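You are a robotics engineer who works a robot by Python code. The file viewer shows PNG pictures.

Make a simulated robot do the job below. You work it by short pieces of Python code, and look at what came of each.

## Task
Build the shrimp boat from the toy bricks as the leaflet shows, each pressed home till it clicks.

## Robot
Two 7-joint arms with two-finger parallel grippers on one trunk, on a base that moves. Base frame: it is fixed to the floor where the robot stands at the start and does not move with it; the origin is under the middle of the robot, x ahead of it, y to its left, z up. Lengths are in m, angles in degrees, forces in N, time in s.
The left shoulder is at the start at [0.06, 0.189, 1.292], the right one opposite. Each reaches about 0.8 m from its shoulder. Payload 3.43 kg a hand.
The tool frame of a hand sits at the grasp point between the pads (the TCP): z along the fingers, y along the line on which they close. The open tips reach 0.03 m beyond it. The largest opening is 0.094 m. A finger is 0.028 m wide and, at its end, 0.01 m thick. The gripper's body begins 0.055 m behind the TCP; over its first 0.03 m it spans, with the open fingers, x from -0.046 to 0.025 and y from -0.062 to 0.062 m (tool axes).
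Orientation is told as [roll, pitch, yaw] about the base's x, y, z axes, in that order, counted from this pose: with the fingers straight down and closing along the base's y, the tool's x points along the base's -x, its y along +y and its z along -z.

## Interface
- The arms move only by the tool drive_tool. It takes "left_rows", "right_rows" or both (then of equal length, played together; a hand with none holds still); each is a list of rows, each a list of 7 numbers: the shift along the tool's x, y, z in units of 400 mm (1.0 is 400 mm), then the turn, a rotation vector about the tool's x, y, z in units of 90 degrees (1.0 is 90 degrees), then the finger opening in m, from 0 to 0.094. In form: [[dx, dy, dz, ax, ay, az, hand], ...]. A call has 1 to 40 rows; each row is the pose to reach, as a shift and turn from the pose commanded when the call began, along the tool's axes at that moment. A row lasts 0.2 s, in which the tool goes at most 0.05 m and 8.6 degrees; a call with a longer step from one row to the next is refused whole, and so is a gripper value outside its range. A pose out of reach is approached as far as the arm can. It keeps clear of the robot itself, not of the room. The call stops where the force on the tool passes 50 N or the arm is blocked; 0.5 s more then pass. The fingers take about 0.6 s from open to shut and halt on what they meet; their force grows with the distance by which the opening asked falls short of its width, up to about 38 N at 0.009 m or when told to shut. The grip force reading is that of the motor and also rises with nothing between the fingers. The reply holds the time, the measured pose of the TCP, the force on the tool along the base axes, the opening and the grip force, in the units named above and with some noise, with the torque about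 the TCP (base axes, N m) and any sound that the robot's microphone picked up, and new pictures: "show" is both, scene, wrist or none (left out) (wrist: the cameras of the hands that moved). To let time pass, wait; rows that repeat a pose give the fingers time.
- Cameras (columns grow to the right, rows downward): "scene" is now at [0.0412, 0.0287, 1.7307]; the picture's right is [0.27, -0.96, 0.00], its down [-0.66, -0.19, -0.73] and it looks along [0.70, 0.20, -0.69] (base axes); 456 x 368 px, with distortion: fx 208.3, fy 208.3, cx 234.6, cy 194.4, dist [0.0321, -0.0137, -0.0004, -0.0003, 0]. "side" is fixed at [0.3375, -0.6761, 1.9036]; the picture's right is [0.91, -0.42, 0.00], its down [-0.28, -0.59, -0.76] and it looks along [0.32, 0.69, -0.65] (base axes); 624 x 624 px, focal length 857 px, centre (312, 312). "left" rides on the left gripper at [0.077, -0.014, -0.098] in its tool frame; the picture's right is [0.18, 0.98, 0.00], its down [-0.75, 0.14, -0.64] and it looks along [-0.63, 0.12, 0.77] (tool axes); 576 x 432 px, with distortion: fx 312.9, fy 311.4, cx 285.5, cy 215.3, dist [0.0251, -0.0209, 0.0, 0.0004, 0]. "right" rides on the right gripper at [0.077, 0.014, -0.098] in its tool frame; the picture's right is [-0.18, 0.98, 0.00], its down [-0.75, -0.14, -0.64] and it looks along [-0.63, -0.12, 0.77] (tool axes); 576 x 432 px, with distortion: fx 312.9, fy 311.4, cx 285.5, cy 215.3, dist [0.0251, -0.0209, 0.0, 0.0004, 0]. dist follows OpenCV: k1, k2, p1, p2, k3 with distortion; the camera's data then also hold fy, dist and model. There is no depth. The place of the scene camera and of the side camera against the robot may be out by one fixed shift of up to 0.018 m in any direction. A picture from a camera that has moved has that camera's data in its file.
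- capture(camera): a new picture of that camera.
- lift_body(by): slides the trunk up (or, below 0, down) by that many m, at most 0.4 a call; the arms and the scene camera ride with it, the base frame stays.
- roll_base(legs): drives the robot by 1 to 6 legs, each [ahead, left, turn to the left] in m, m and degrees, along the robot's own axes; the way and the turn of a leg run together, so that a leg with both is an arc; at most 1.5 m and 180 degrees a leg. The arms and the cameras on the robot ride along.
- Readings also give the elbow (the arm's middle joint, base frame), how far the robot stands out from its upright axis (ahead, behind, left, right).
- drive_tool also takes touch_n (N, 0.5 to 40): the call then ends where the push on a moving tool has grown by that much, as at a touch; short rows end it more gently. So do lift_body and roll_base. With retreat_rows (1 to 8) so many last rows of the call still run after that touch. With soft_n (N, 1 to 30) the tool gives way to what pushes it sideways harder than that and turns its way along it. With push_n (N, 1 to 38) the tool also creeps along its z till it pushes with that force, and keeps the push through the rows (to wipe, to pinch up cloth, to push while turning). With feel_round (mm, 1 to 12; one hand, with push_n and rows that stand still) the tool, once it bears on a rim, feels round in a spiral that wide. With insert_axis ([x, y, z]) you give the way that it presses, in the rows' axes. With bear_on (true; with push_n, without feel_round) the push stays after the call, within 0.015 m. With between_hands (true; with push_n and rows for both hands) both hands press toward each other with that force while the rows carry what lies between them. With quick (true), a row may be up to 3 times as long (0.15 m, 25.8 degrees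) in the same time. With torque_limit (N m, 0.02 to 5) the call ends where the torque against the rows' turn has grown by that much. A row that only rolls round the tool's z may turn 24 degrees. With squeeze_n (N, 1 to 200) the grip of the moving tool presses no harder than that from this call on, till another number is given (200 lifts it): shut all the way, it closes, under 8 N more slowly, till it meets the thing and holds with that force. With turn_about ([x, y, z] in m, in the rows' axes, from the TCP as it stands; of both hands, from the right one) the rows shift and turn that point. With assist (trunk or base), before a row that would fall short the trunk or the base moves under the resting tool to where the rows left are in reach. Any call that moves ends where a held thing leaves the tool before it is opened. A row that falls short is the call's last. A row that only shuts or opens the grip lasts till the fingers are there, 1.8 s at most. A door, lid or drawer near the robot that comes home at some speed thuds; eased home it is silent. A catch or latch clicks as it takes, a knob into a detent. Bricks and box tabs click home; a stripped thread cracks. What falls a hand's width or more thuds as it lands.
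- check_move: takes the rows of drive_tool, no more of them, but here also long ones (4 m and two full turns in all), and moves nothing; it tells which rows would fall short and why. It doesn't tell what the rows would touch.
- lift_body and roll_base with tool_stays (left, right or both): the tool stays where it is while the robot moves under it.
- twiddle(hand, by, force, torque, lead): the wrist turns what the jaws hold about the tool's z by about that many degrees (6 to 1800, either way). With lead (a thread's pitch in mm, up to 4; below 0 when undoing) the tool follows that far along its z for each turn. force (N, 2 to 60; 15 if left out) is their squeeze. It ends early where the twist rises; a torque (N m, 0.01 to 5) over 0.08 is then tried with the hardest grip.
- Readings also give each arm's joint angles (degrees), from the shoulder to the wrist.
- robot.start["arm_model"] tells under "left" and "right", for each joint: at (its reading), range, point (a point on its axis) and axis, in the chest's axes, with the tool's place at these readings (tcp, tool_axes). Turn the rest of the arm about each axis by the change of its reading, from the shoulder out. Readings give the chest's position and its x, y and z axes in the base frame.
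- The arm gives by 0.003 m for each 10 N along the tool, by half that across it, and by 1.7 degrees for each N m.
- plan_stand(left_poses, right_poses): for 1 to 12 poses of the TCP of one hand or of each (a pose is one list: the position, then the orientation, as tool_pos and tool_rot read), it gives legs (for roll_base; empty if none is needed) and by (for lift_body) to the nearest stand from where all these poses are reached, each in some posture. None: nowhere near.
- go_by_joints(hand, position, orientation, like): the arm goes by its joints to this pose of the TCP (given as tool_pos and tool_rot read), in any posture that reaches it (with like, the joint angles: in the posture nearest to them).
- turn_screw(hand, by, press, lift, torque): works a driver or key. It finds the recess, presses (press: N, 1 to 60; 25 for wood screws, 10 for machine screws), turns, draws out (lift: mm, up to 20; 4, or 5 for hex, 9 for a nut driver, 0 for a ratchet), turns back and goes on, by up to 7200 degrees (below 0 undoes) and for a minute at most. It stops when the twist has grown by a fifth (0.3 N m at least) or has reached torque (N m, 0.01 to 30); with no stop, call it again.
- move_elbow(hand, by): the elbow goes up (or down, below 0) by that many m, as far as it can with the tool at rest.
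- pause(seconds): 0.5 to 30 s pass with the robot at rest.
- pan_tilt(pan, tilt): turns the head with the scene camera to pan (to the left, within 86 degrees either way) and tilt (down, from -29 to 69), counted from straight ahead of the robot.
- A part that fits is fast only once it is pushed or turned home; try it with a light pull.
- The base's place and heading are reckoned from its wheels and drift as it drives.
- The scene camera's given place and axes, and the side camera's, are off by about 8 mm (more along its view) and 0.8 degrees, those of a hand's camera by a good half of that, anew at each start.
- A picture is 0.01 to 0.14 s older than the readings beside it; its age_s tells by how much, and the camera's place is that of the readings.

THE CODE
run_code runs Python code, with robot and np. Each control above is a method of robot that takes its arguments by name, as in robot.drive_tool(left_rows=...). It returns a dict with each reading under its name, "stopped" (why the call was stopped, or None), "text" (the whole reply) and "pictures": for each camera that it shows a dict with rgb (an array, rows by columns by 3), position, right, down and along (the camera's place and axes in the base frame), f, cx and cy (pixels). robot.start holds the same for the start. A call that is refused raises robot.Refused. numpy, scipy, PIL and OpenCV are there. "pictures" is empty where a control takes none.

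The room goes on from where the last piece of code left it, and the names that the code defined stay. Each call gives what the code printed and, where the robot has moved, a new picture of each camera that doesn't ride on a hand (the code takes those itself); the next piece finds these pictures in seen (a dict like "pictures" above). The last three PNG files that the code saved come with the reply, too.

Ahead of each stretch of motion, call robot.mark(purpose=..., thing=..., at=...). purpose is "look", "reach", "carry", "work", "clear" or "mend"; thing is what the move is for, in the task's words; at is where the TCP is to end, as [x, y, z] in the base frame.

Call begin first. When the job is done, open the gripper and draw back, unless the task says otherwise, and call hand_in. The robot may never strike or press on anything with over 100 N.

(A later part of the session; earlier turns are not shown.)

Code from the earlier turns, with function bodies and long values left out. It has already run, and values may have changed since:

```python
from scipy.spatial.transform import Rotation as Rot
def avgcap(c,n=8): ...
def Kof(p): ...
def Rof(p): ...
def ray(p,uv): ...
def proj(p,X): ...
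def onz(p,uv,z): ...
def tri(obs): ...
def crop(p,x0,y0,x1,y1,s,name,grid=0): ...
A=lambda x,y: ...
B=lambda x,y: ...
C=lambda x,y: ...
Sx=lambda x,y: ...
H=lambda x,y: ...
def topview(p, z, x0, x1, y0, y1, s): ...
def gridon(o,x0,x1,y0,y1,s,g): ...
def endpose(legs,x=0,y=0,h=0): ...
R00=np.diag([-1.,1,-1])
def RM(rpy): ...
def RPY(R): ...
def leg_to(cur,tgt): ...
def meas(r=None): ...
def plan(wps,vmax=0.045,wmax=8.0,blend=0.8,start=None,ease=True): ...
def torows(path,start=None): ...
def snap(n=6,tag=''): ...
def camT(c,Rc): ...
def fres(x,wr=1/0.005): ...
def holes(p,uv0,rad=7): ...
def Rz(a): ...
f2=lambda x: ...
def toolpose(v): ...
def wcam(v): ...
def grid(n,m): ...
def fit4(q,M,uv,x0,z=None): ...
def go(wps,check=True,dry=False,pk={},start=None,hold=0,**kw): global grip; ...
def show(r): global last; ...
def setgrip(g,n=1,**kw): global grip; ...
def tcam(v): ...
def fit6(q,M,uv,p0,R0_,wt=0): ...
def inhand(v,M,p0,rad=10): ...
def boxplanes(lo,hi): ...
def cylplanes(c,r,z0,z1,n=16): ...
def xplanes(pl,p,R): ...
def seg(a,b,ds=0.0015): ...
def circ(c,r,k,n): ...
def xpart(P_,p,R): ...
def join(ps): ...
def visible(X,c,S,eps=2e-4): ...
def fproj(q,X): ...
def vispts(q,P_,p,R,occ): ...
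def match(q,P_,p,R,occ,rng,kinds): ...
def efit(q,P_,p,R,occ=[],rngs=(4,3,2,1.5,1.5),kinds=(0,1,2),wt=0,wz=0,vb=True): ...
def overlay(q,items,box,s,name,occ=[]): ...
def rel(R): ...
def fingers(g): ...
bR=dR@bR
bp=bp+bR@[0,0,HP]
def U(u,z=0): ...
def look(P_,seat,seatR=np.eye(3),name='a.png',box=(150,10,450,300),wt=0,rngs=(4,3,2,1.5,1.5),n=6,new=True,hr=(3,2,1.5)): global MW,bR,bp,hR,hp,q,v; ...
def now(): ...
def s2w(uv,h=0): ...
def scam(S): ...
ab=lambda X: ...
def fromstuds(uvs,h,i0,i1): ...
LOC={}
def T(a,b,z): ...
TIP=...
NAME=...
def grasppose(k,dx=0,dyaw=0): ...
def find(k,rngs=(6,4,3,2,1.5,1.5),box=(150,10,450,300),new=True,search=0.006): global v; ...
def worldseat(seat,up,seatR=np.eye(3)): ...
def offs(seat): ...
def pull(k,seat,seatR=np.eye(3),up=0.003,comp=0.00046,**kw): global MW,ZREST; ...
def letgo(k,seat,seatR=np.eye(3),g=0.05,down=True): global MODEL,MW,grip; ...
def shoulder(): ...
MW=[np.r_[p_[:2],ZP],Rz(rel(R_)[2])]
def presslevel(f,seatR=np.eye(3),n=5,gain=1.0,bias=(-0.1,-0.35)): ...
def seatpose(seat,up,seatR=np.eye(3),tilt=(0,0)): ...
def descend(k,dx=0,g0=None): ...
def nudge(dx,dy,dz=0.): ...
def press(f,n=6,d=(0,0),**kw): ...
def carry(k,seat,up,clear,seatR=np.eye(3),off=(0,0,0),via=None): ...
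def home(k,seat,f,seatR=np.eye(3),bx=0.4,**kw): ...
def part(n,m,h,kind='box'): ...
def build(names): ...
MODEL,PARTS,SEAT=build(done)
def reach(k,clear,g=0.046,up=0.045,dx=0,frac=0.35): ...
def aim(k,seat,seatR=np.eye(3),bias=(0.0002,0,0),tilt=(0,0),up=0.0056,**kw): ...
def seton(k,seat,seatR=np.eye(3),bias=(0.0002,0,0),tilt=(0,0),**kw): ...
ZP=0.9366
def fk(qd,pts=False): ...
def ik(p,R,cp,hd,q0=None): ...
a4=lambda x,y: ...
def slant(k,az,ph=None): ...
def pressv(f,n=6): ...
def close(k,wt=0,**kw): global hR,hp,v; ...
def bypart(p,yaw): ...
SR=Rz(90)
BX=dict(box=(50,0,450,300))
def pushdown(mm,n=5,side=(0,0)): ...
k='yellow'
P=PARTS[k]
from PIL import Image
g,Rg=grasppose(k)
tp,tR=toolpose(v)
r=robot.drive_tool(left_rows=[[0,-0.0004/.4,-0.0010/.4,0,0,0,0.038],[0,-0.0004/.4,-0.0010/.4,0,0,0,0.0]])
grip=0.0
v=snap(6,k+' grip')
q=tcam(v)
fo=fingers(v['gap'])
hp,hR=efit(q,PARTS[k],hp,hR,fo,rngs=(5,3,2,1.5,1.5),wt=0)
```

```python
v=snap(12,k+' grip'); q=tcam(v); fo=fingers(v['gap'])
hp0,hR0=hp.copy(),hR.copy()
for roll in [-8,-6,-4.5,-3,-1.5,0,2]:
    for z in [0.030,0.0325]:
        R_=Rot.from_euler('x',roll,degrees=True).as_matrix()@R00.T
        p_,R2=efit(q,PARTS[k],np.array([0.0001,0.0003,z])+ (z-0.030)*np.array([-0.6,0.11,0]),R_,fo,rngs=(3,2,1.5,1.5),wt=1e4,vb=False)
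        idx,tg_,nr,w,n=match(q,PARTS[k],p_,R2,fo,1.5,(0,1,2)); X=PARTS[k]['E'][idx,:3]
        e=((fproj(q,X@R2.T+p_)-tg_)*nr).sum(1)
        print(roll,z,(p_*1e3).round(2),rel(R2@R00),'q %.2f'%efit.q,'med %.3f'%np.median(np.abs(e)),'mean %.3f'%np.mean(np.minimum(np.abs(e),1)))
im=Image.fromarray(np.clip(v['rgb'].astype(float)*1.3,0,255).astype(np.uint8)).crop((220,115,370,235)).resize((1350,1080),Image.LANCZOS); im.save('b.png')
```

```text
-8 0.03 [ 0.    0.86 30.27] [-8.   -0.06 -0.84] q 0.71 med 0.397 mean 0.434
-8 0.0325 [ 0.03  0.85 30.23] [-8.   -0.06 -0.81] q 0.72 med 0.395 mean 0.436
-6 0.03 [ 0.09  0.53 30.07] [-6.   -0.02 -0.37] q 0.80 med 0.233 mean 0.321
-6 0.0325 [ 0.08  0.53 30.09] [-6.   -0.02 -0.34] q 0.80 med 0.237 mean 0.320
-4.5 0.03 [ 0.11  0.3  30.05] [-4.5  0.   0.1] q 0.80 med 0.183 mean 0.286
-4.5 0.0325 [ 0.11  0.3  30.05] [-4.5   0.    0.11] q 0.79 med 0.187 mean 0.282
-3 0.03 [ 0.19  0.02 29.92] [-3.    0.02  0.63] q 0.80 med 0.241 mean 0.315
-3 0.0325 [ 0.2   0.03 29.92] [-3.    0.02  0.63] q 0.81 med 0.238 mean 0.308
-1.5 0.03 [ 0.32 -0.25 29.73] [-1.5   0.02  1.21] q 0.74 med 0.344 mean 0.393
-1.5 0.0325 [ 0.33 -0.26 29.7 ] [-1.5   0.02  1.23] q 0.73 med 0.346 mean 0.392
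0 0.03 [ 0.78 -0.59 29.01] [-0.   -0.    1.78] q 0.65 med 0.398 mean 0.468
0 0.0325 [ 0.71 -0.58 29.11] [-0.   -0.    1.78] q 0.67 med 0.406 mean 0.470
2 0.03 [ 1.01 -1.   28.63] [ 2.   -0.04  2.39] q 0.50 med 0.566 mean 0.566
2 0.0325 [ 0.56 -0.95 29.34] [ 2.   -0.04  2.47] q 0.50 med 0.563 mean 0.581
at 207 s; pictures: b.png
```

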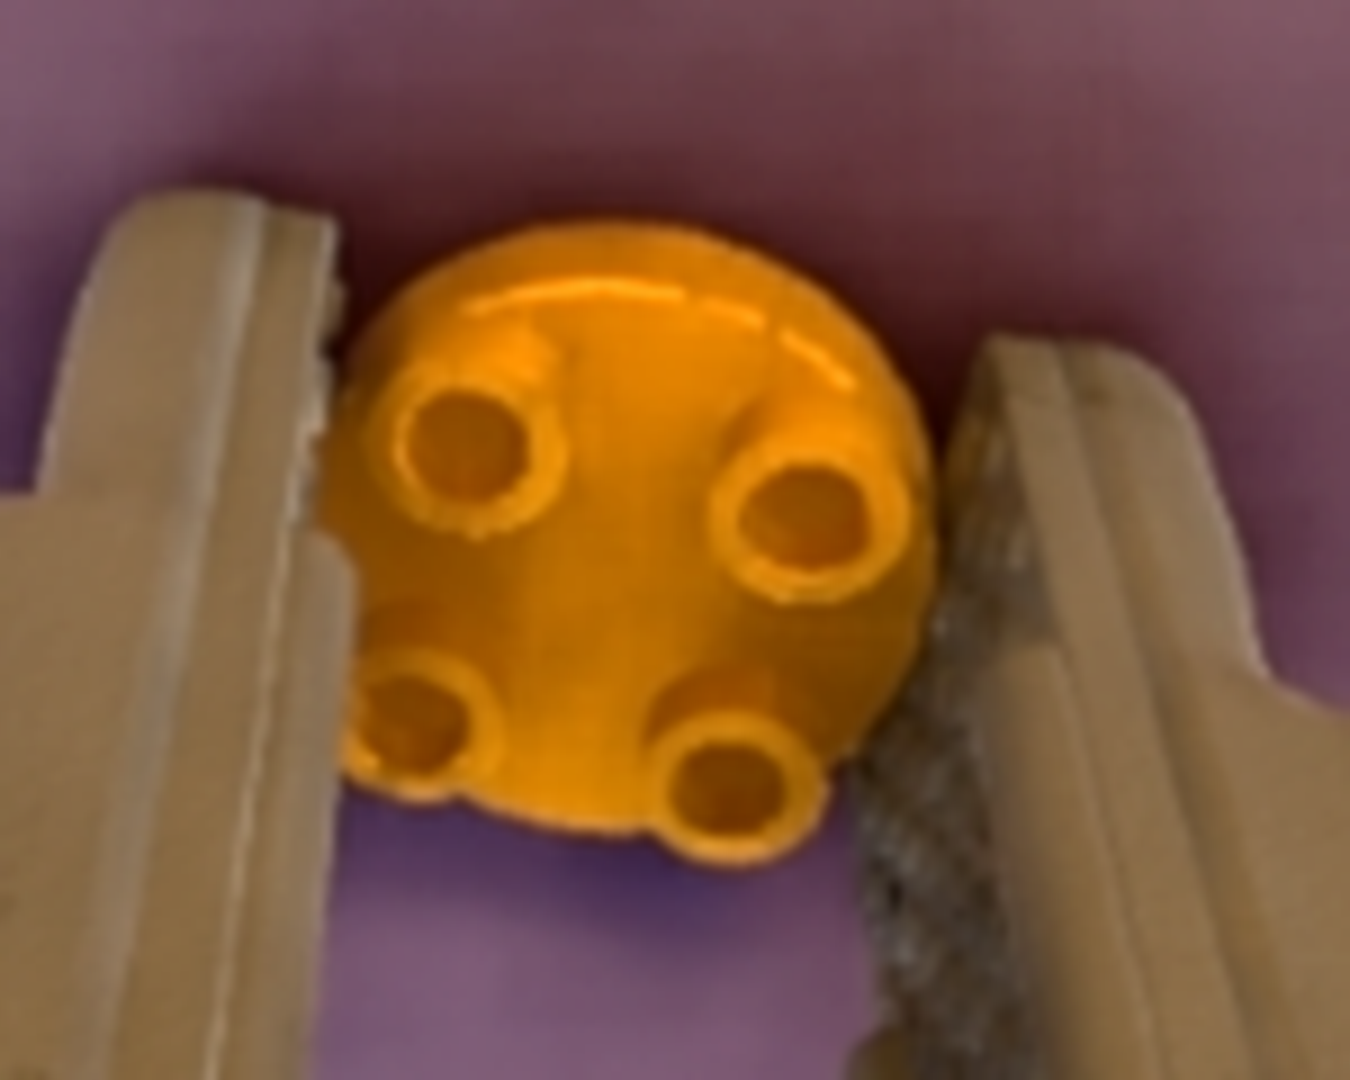

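```python
hp,hR=efit(q,PARTS[k],hp0,hR0,fo,rngs=(3,2,1.5,1.5),wt=0); print((hp*1e3).round(2),rel(hR@R00))
seat=SEAT[k]; MW[0][2]=ZP
ps=MW[0]+MW[1]@seat; yw=rel(MW[1]@SR)[2]
p1,R1=bypart(ps+[0,0,0.022],yw); print(p1,RPY(R1))
tp,tR=now(); zc=ZP+0.108+hp[2]
Rm=Rot.from_matrix([tR,R1]).mean().as_matrix()
mid=(tp[:2]+p1[:2])/2
print('tray coords',ab(tp),ab(np.r_[mid,1]),ab(p1))
w=[(np.r_[tp[:2],tp[2]+0.04],tR,0,0.025),(np.r_[mid,zc],Rm,0),(np.r_[p1[:2],zc],R1,0,0.035),(p1,R1,0,0.009)]
go(w,dry=True);
```

```text
fit: 165/204 inl, med 0.15 px, bias -0.06 -0.07
[ 0.13  0.32 30.03] [-4.62  0.1   0.05]
[0.6766 0.2898 1.059 ] [ -4.6247  -0.0972 101.5048]
tray coords [[0.201  0.0418]] [[0.1228 0.2145]] [[0.0445 0.3872]]
check 15 every row is in reach
at 207 s; pictures: scene, side
```

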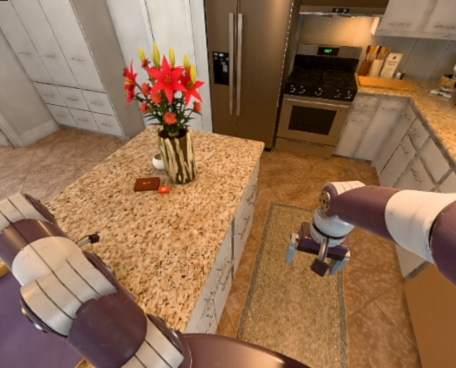

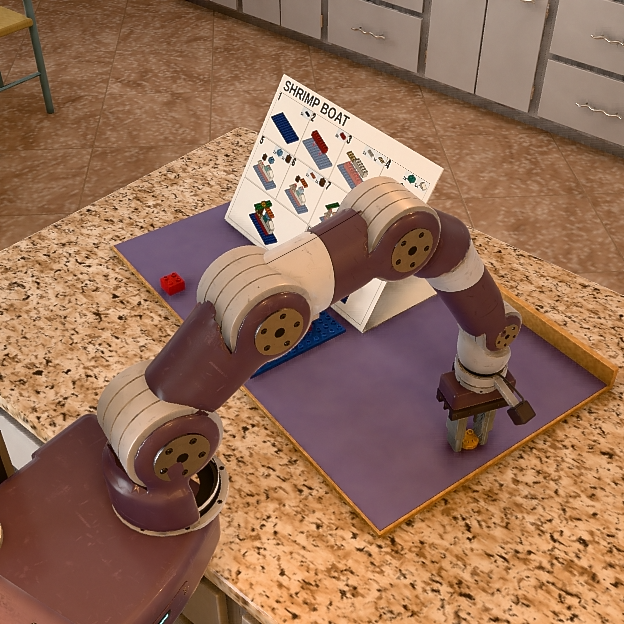

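```python
robot.mark(purpose='carry',thing=NAME[k],at=bypart(ps,yw)[0].tolist())
r=go(w)
look(PARTS[k],seat,SR,rngs=(8,6,4,3,2,1.5,1.5),wt=0,hr=(5,3,2,1.5),**BX)
```

```text
check 15 every row is in reach
time: 210.0 | left_tool_pos: [0.6757, 0.2924, 1.0564] | left_tool_rot: [-4.7, 0.3, 101.1] | left_contact_force: [0.4, -0.6, 1.1] | left_torque: [0.0, -0.02, 0.02] | left_finger_gap: 0.0302 | left_finger_force: 37.9 | left_joint angles: [122.4, 28.9, 19.7, 92.7, 6.4, 35.8, 36.3] | robot x, y, heading: [0.2495, -0.1029, -62.8] | chest position: [0.253, -0.1012, 1.2326]
  fit: 157/204 inl, med 0.17 px, bias -0.08 -0.07
  fit: 2012/2579 inl, med 0.28 px, bias -0.13 -0.01
  in hand [ 0.2   0.25 29.96] [-4.29  0.41  0.07]  model [0.7439 0.3014 0.9362] [-0.16  0.45 11.25] moved [ 2.4 -1.5 -0.4]
  OFFSET from seat mm [-2.93  3.45 19.84] deg [-0.58 -0.76 -0.34]
at 210 s; pictures: scene, side, a.png
```

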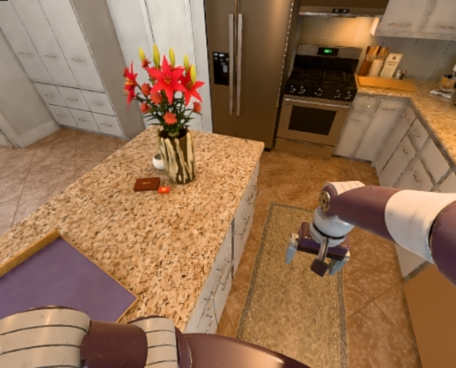

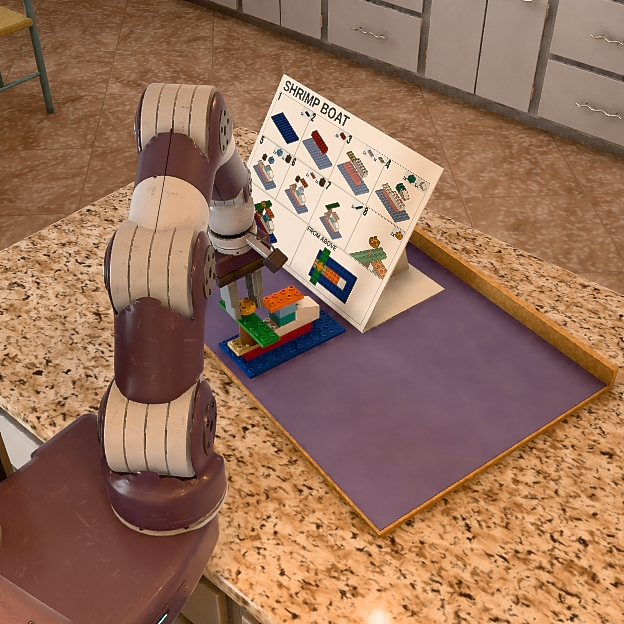

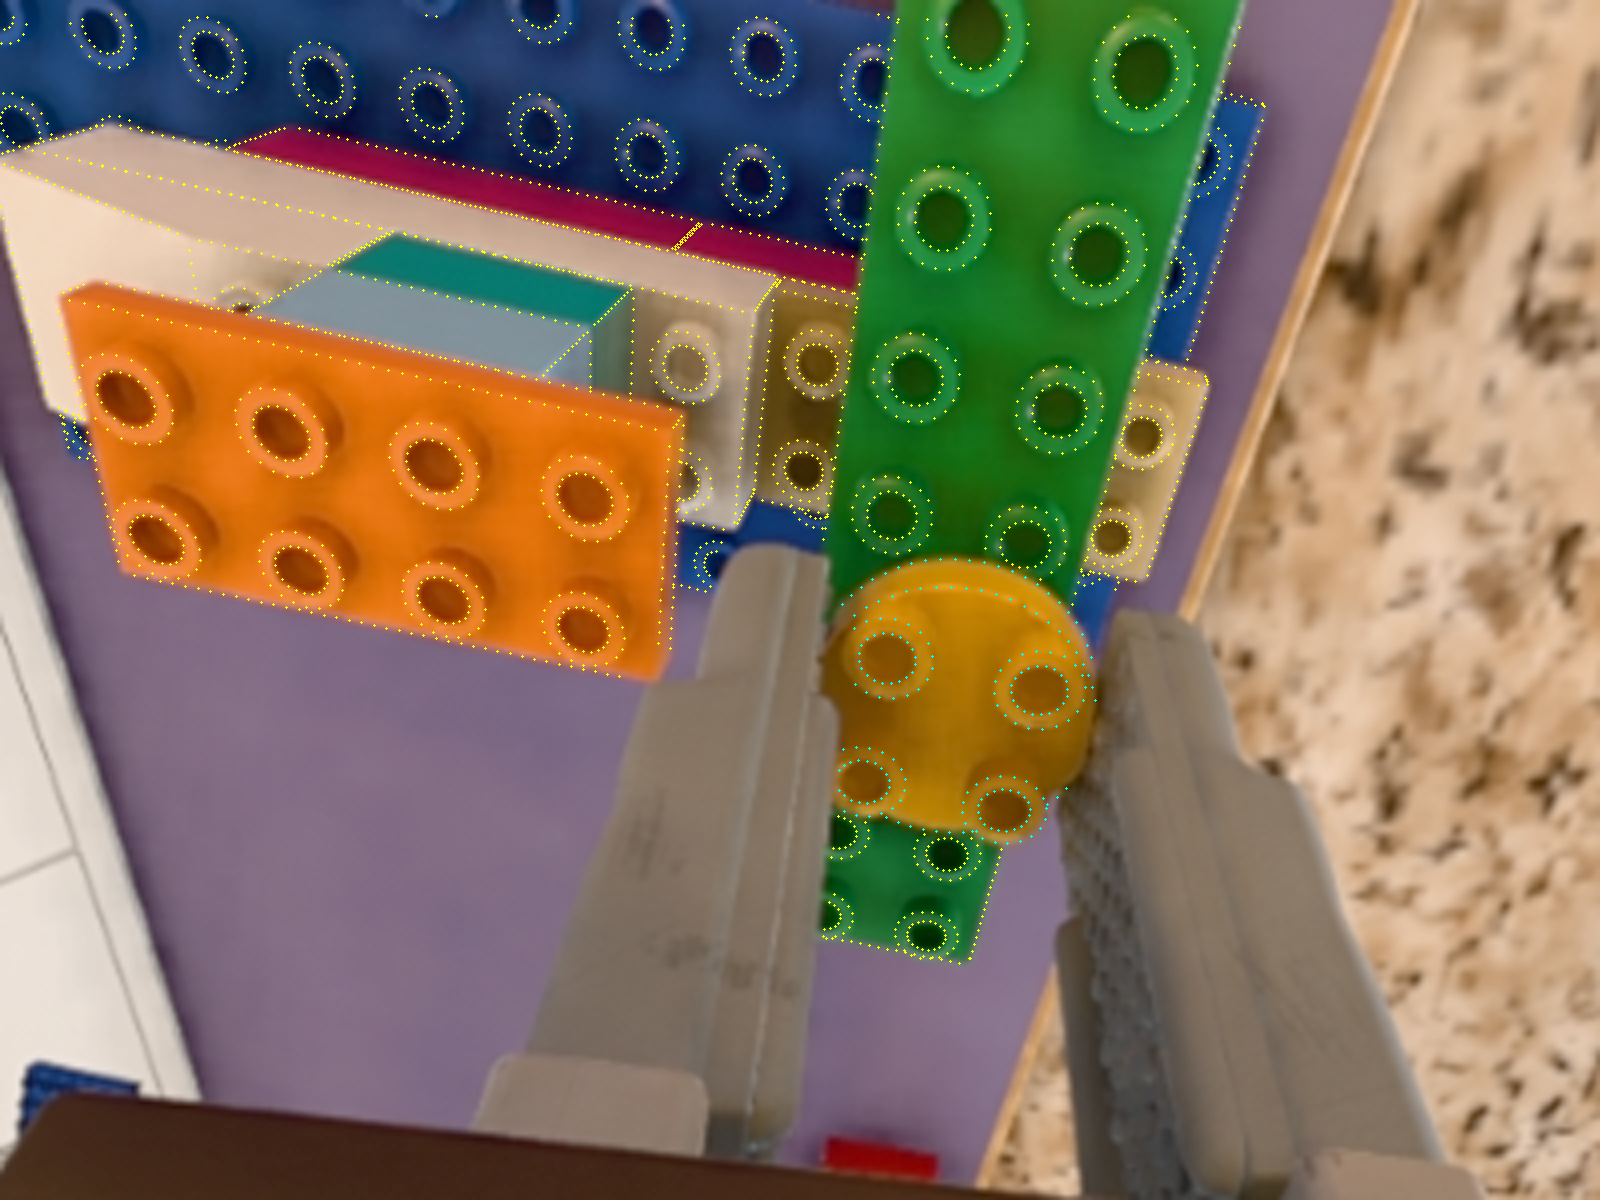

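```python
ims=[robot.capture(camera='side')['pictures']['side']['rgb'].astype(float) for i in range(8)]
A=np.mean(ims,0).astype(np.uint8)
Image.fromarray(A).crop((295,210,415,310)).resize((1320,1100),Image.LANCZOS).save('b.png')
# green alone, as the thing the yellow has to meet
G=xpart(PARTS['green'],SEAT['green'],SR); fo=fingers(v['gap'])
for wt in (0,1e4):
    gp,gR=efit(q,G,bp,bR,fo+xpart(PARTS[k],hp,hR)['S'],rngs=(2,1.5,1.5),wt=wt)
    print('against green only',((gR.T@(hp-gp)-seat)*1e3).round(2),rel(gR.T@hR@SR.T))
```

```text
fit: 453/525 inl, med 0.20 px, bias -0.12 0.03
against green only [-2.93  3.24 19.92] [-0.6  -0.61 -0.48]
  fit: 453/525 inl, med 0.20 px, bias -0.11 0.03
against green only [-2.97  3.24 19.9 ] [-0.58 -0.76 -0.49]
at 210 s; pictures: b.png
```

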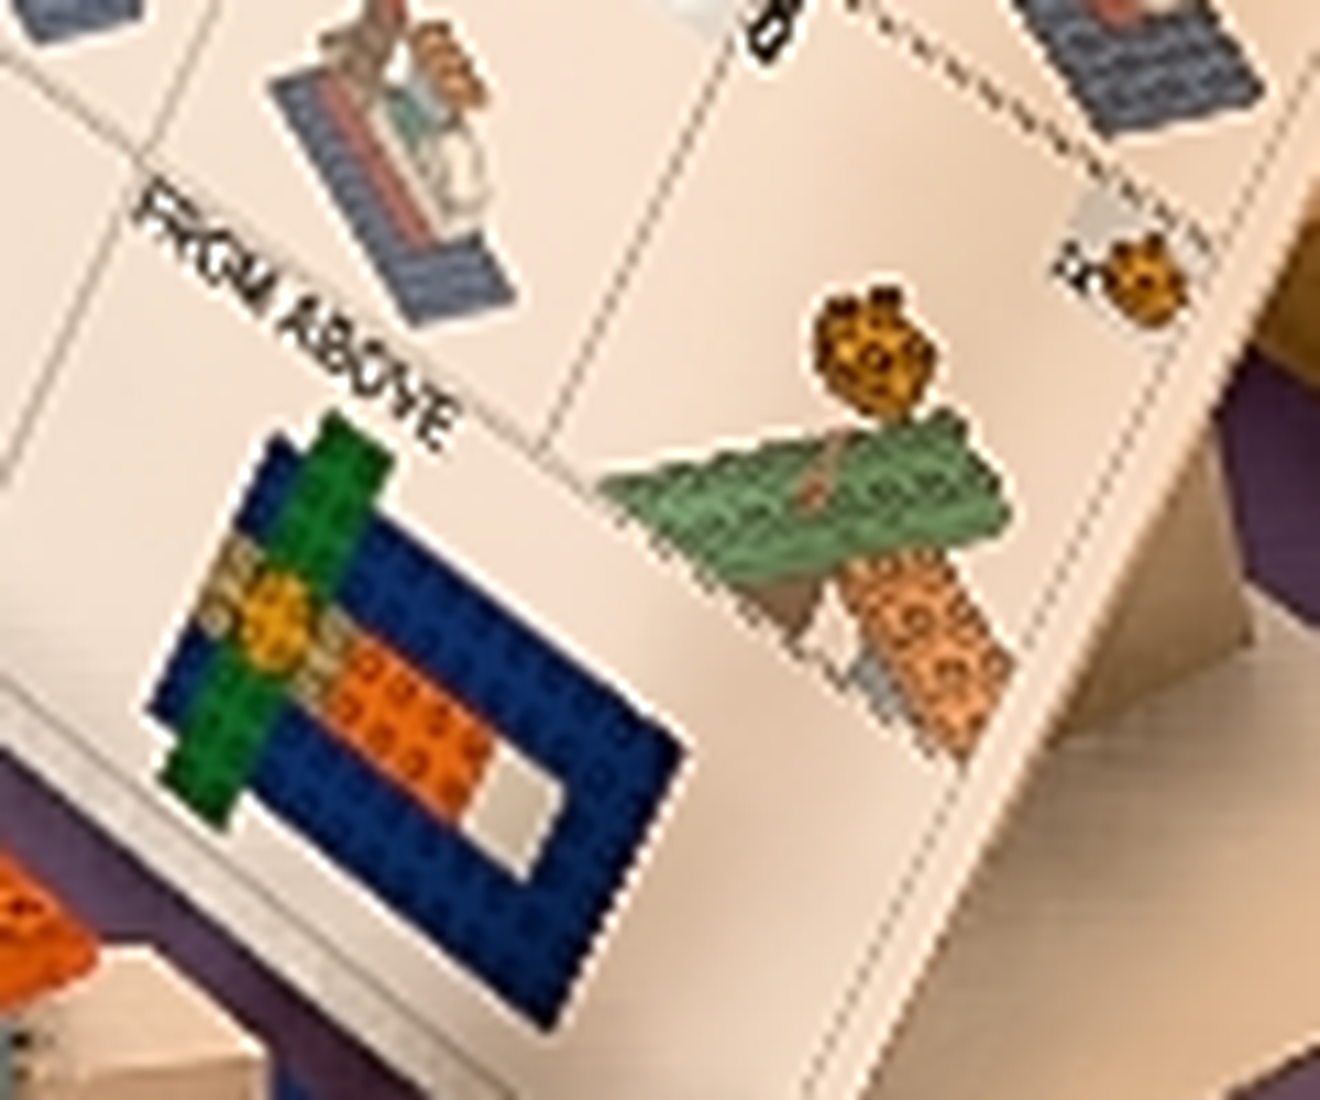

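```python
B=(0.0,0.0002,0)
aim(k,seat,SR,bias=B,tilt=(0.35,0.55),up=0.006,**BX)
def vsg():
    gp,gR=efit(q,G,bp,bR,fingers(v['gap'])+xpart(PARTS[k],hp,hR)['S'],rngs=(2,1.5,1.5),wt=0)
    print('against green only',((gR.T@(hp-gp)-seat)*1e3).round(2),rel(gR.T@hR@SR.T))
vsg()
```

```text
time: 211.8 | left_tool_pos: [0.6798, 0.288, 1.0432] | left_tool_rot: [-4.4, -0.1, 101.5] | left_contact_force: [-0.2, 0.7, -0.7] | left_torque: [-0.01, 0.03, -0.01] | left_finger_gap: 0.0302 | left_finger_force: 38.1 | left_joint angles: [121.3, 30.1, 20.6, 92.7, 5.8, 33.6, 38.3] | robot x, y, heading: [0.2495, -0.1029, -62.8] | chest position: [0.2531, -0.1012, 1.2326]
  fit: 160/204 inl, med 0.17 px, bias -0.12 -0.06
  fit: 2036/2593 inl, med 0.30 px, bias -0.10 -0.06
  in hand [ 0.2   0.27 29.89] [-4.38  0.08  0.03]  model [0.7439 0.3029 0.9357] [-0.16  0.31 11.3 ] moved [ 0.1  1.5 -0.6]
  OFFSET from seat mm [ 0.69 -1.4   5.76] deg [ 0.06 -0.27  0.23]
  fit: 497/579 inl, med 0.21 px, bias -0.10 -0.03
against green only [ 0.67 -1.53  5.74] [ 0.05 -0.23  0.09]
at 212 s; pictures: scene, side, a.png
```

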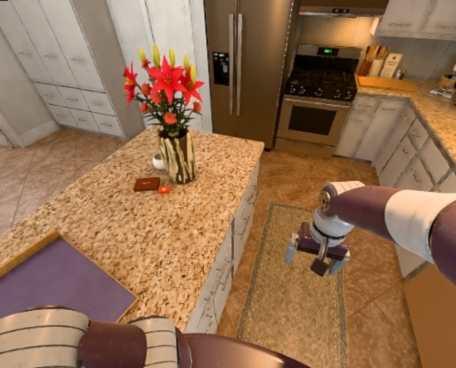

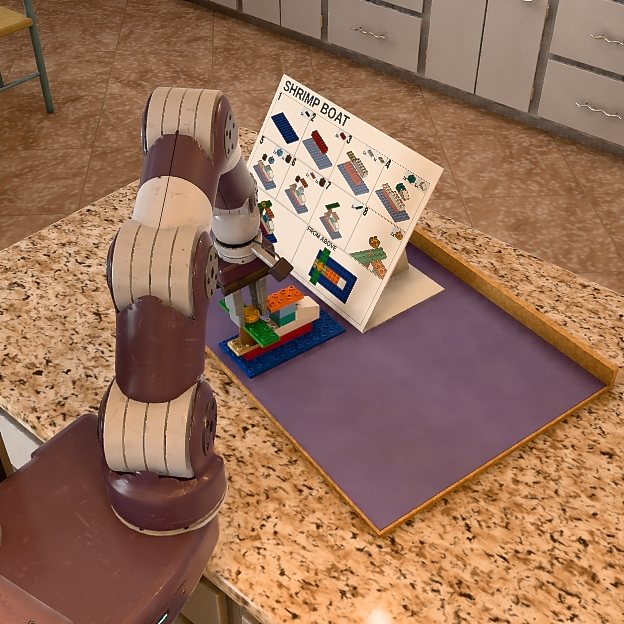

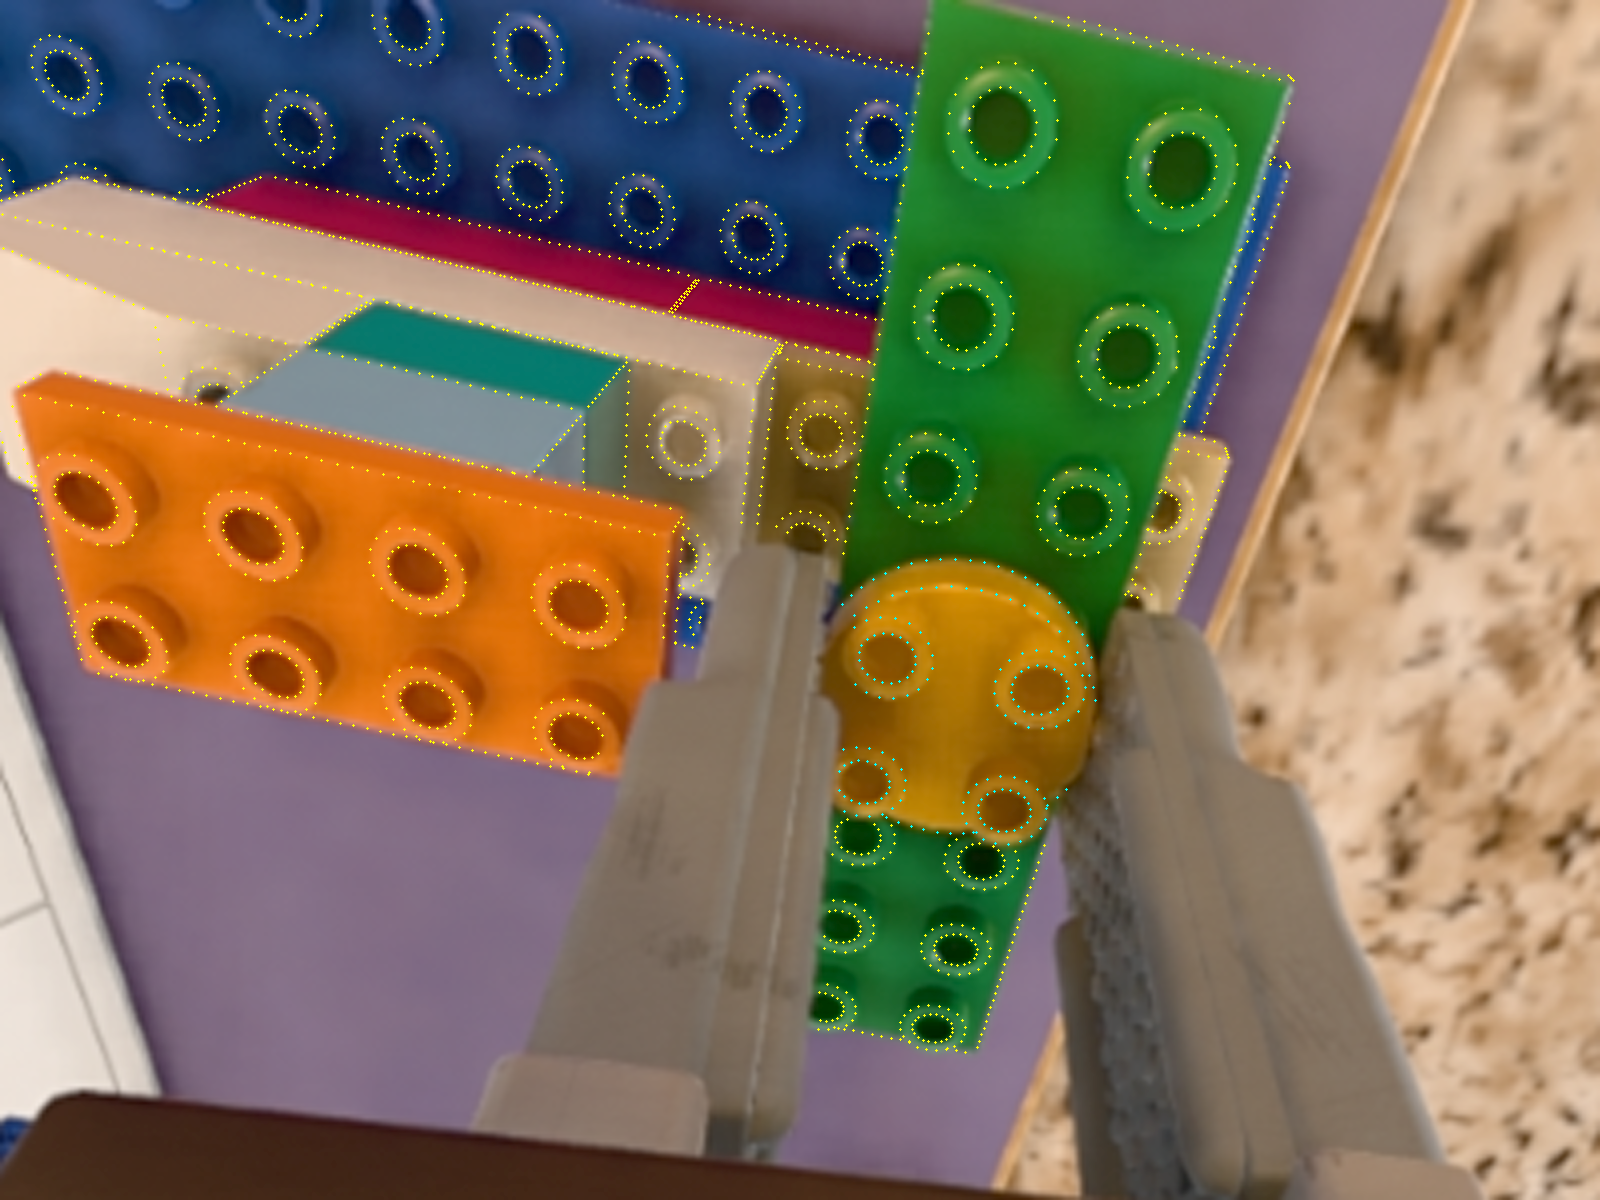

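```python
print(seton(k,seat,SR,bias=(0.0,0.0001,0),**BX)); vsg()
```

```text
time: 213.4 | left_tool_pos: [0.6791, 0.2893, 1.0414] | left_tool_rot: [-4.4, -0.1, 101.4] | left_contact_force: [-0.4, 0.1, -0.2] | left_torque: [0.0, 0.01, -0.02] | left_finger_gap: 0.0302 | left_finger_force: 38.0 | left_joint angles: [121.5, 30.5, 20.7, 92.4, 5.9, 33.5, 37.9] | robot x, y, heading: [0.2495, -0.103, -62.8] | chest position: [0.253, -0.1014, 1.2326] | stopped in row 5 (left hand): the force on the tool changed by as much as was asked; the commanded pose now lies on the row's line, as far along as the tool got
  fit: 161/204 inl, med 0.16 px, bias -0.12 -0.05
  fit: 1960/2554 inl, med 0.30 px, bias -0.07 -0.03
  in hand [ 0.13  0.28 29.97] [-4.4  -0.03  0.04]  model [0.7425 0.3018 0.9363] [-0.19  0.27 11.29] moved [-1.4 -1.   0.6]
  OFFSET from seat mm [0.07 0.14 3.31] deg [ 0.16 -0.25  0.24]
True
  fit: 483/562 inl, med 0.21 px, bias -0.10 -0.00
against green only [ 0.06 -0.    3.22] [0.26 0.18 0.07]
at 213 s; pictures: scene, side, a.png
```

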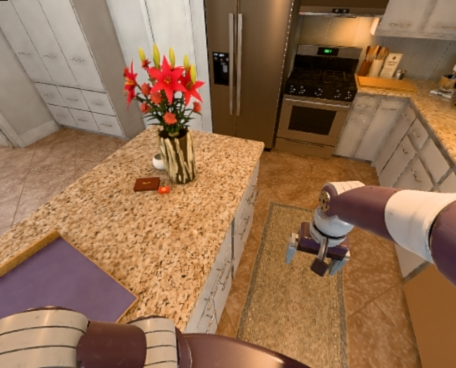

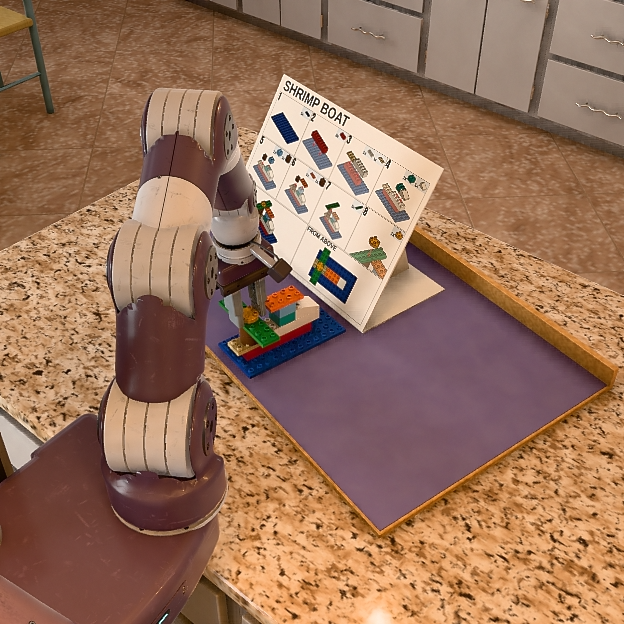

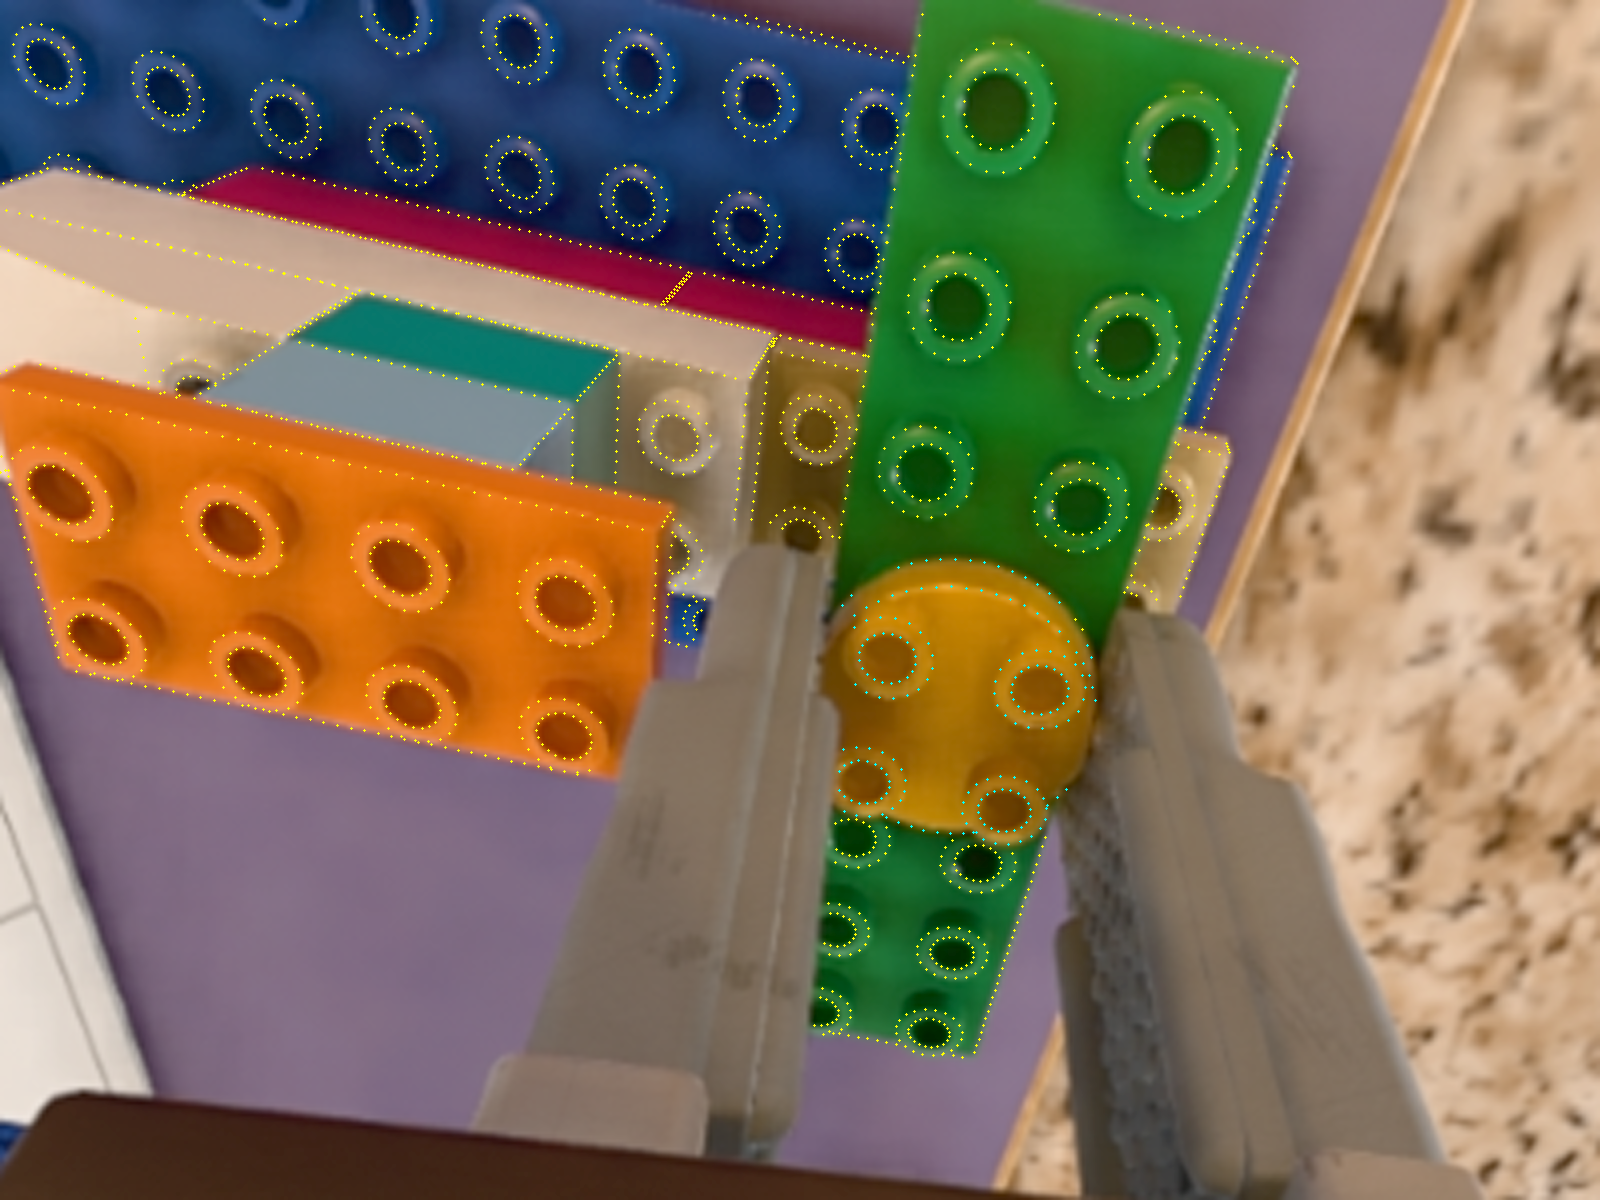

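```python
r=pushdown(13); print(r['text'][-200:])
look(PARTS[k],seat,SR,**BX); vsg()
```

```text
time: 214.6 | left_tool_pos: [0.6784, 0.2874, 1.0387] | left_tool_rot: [-4.6, -0.2, 101.6] | left_contact_force: [1.5, -2.4, 25.3] | left_torque: [-0.17, 0.11, 0.01] | left_finger_gap: 0.0302 | left_finger_force: 37.6 | left_joint angles: [121.5, 31.1, 20.8, 92.0, 5.9, 33.0, 37.9] | robot x, y, heading: [0.2495, -0.103, -62.8] | chest position: [0.2523, -0.1045, 1.2334]
tands out: [0.39, 0.25, 0.606, 0.274]
chest position: [0.2523, -0.1045, 1.2334]
chest axes: [[0.4588, -0.8885, -0.0007], [0.8885, 0.4588, 0.0014], [-0.0009, -0.0013, 1.0]]
head pan, tilt: [15.7, 43.3]
  fit: 160/204 inl, med 0.17 px, bias -0.13 -0.06
  fit: 1989/2551 inl, med 0.30 px, bias -0.13 -0.02
  in hand [ 0.07  0.28 30.04] [-4.27 -0.09  0.15]  model [0.743  0.3025 0.936 ] [ 0.01  0.29 11.28] moved [ 0.5  0.7 -0.3]
  OFFSET from seat mm [-0.13  0.3   2.05] deg [ 0.43 -0.47  0.14]
  fit: 492/567 inl, med 0.19 px, bias -0.12 -0.01
against green only [0.1  0.07 2.35] [ 0.42  0.13 -0.05]
at 215 s; pictures: scene, side, a.png
```

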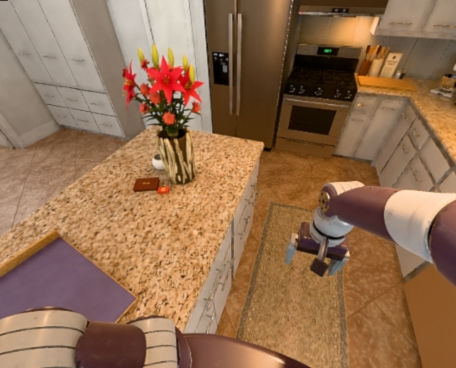

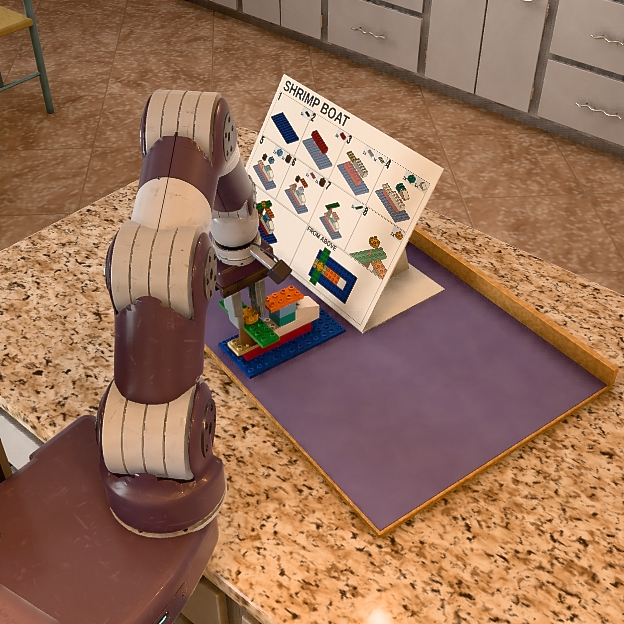

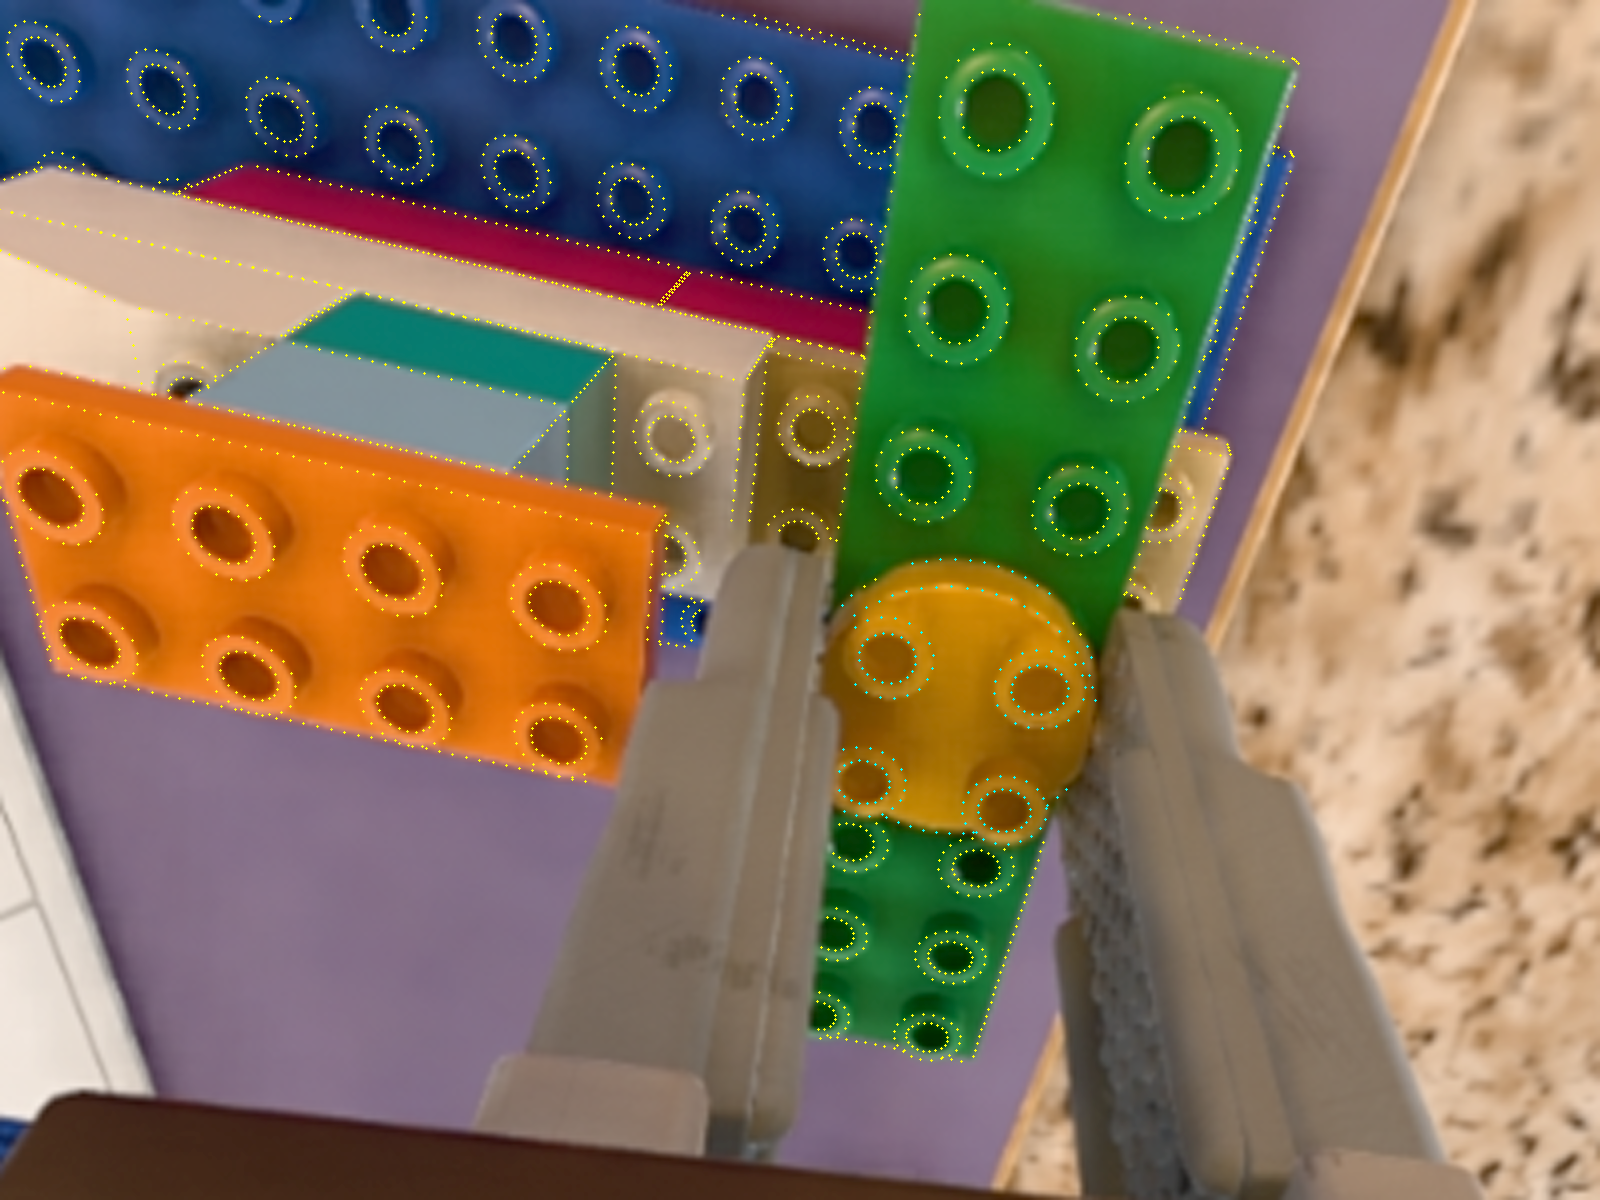

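```python
upv=bR@np.array([0,0,1.]); dR=bR@SR@R00; rv=Rot.from_matrix(dR).as_rotvec(degrees=True); dp=hp+upv*0.0388
print(rv,dp*1e3)
u0=upv*0.0105; u1=upv*0.0118+dp
def row(d,w,g): return [*map(float,np.array(d)/.4),*map(float,np.array(w)/90),g]
rows=[row(u0*.5,[0,0,0],0),row(u0,[0,0,0],0),row(u0,[0,0,0],0.035)]+[row(u0+(u1-u0)*s,rv*s,0.035) for s in (.3,.7,1)]
tp,tR=now()
robot.mark(purpose='mend',thing=NAME[k]+' (take it higher, by its studs)',at=(tp+tR@dp).tolist())
r=robot.drive_tool(left_rows=rows); grip=0.035; show(r)
hp,hR=dR.T@(hp-dp),dR.T@hR
look(PARTS[k],seat,SR,hr=(6,4,3,2,1.5),rngs=(6,4,3,2,1.5,1.5),**BX); vsg()
```

```text
[-4.7423  0.3477  0.2777] [-0.1533 -2.9272 -8.6266]
time: 216.3 | left_tool_pos: [0.6827, 0.2915, 1.0495] | left_tool_rot: [0.4, 0.2, 101.1] | left_contact_force: [-0.5, 0.1, 0.3] | left_torque: [-0.02, 0.01, -0.04] | left_finger_gap: 0.0352 | left_finger_force: 0.0 | left_joint angles: [119.7, 32.5, 18.6, 89.4, -0.1, 39.9, 44.1] | robot x, y, heading: [0.2495, -0.1029, -62.8] | chest position: [0.2541, -0.1028, 1.2342] | heard: pop
  fit: 184/237 inl, med 0.17 px, bias -0.02 -0.04
  fit: 1524/2650 inl, med 0.35 px, bias -0.17 -0.09
  in hand [ 1.61  2.05 37.23] [ 2.46  0.23 -0.54]  model [0.7433 0.3025 0.9374] [ 0.12  0.32 11.54] moved [ 0.3 -0.1  1.5]
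  OFFSET from seat mm [-1.83  0.71  2.23] deg [-0.7  -2.29  0.01]
  fit: 403/734 inl, med 0.33 px, bias -0.13 -0.07
against green only [-0.27  0.24  1.98] [-0.16  0.85 -0.4 ]
at 216 s; pictures: scene, side, a.png
```

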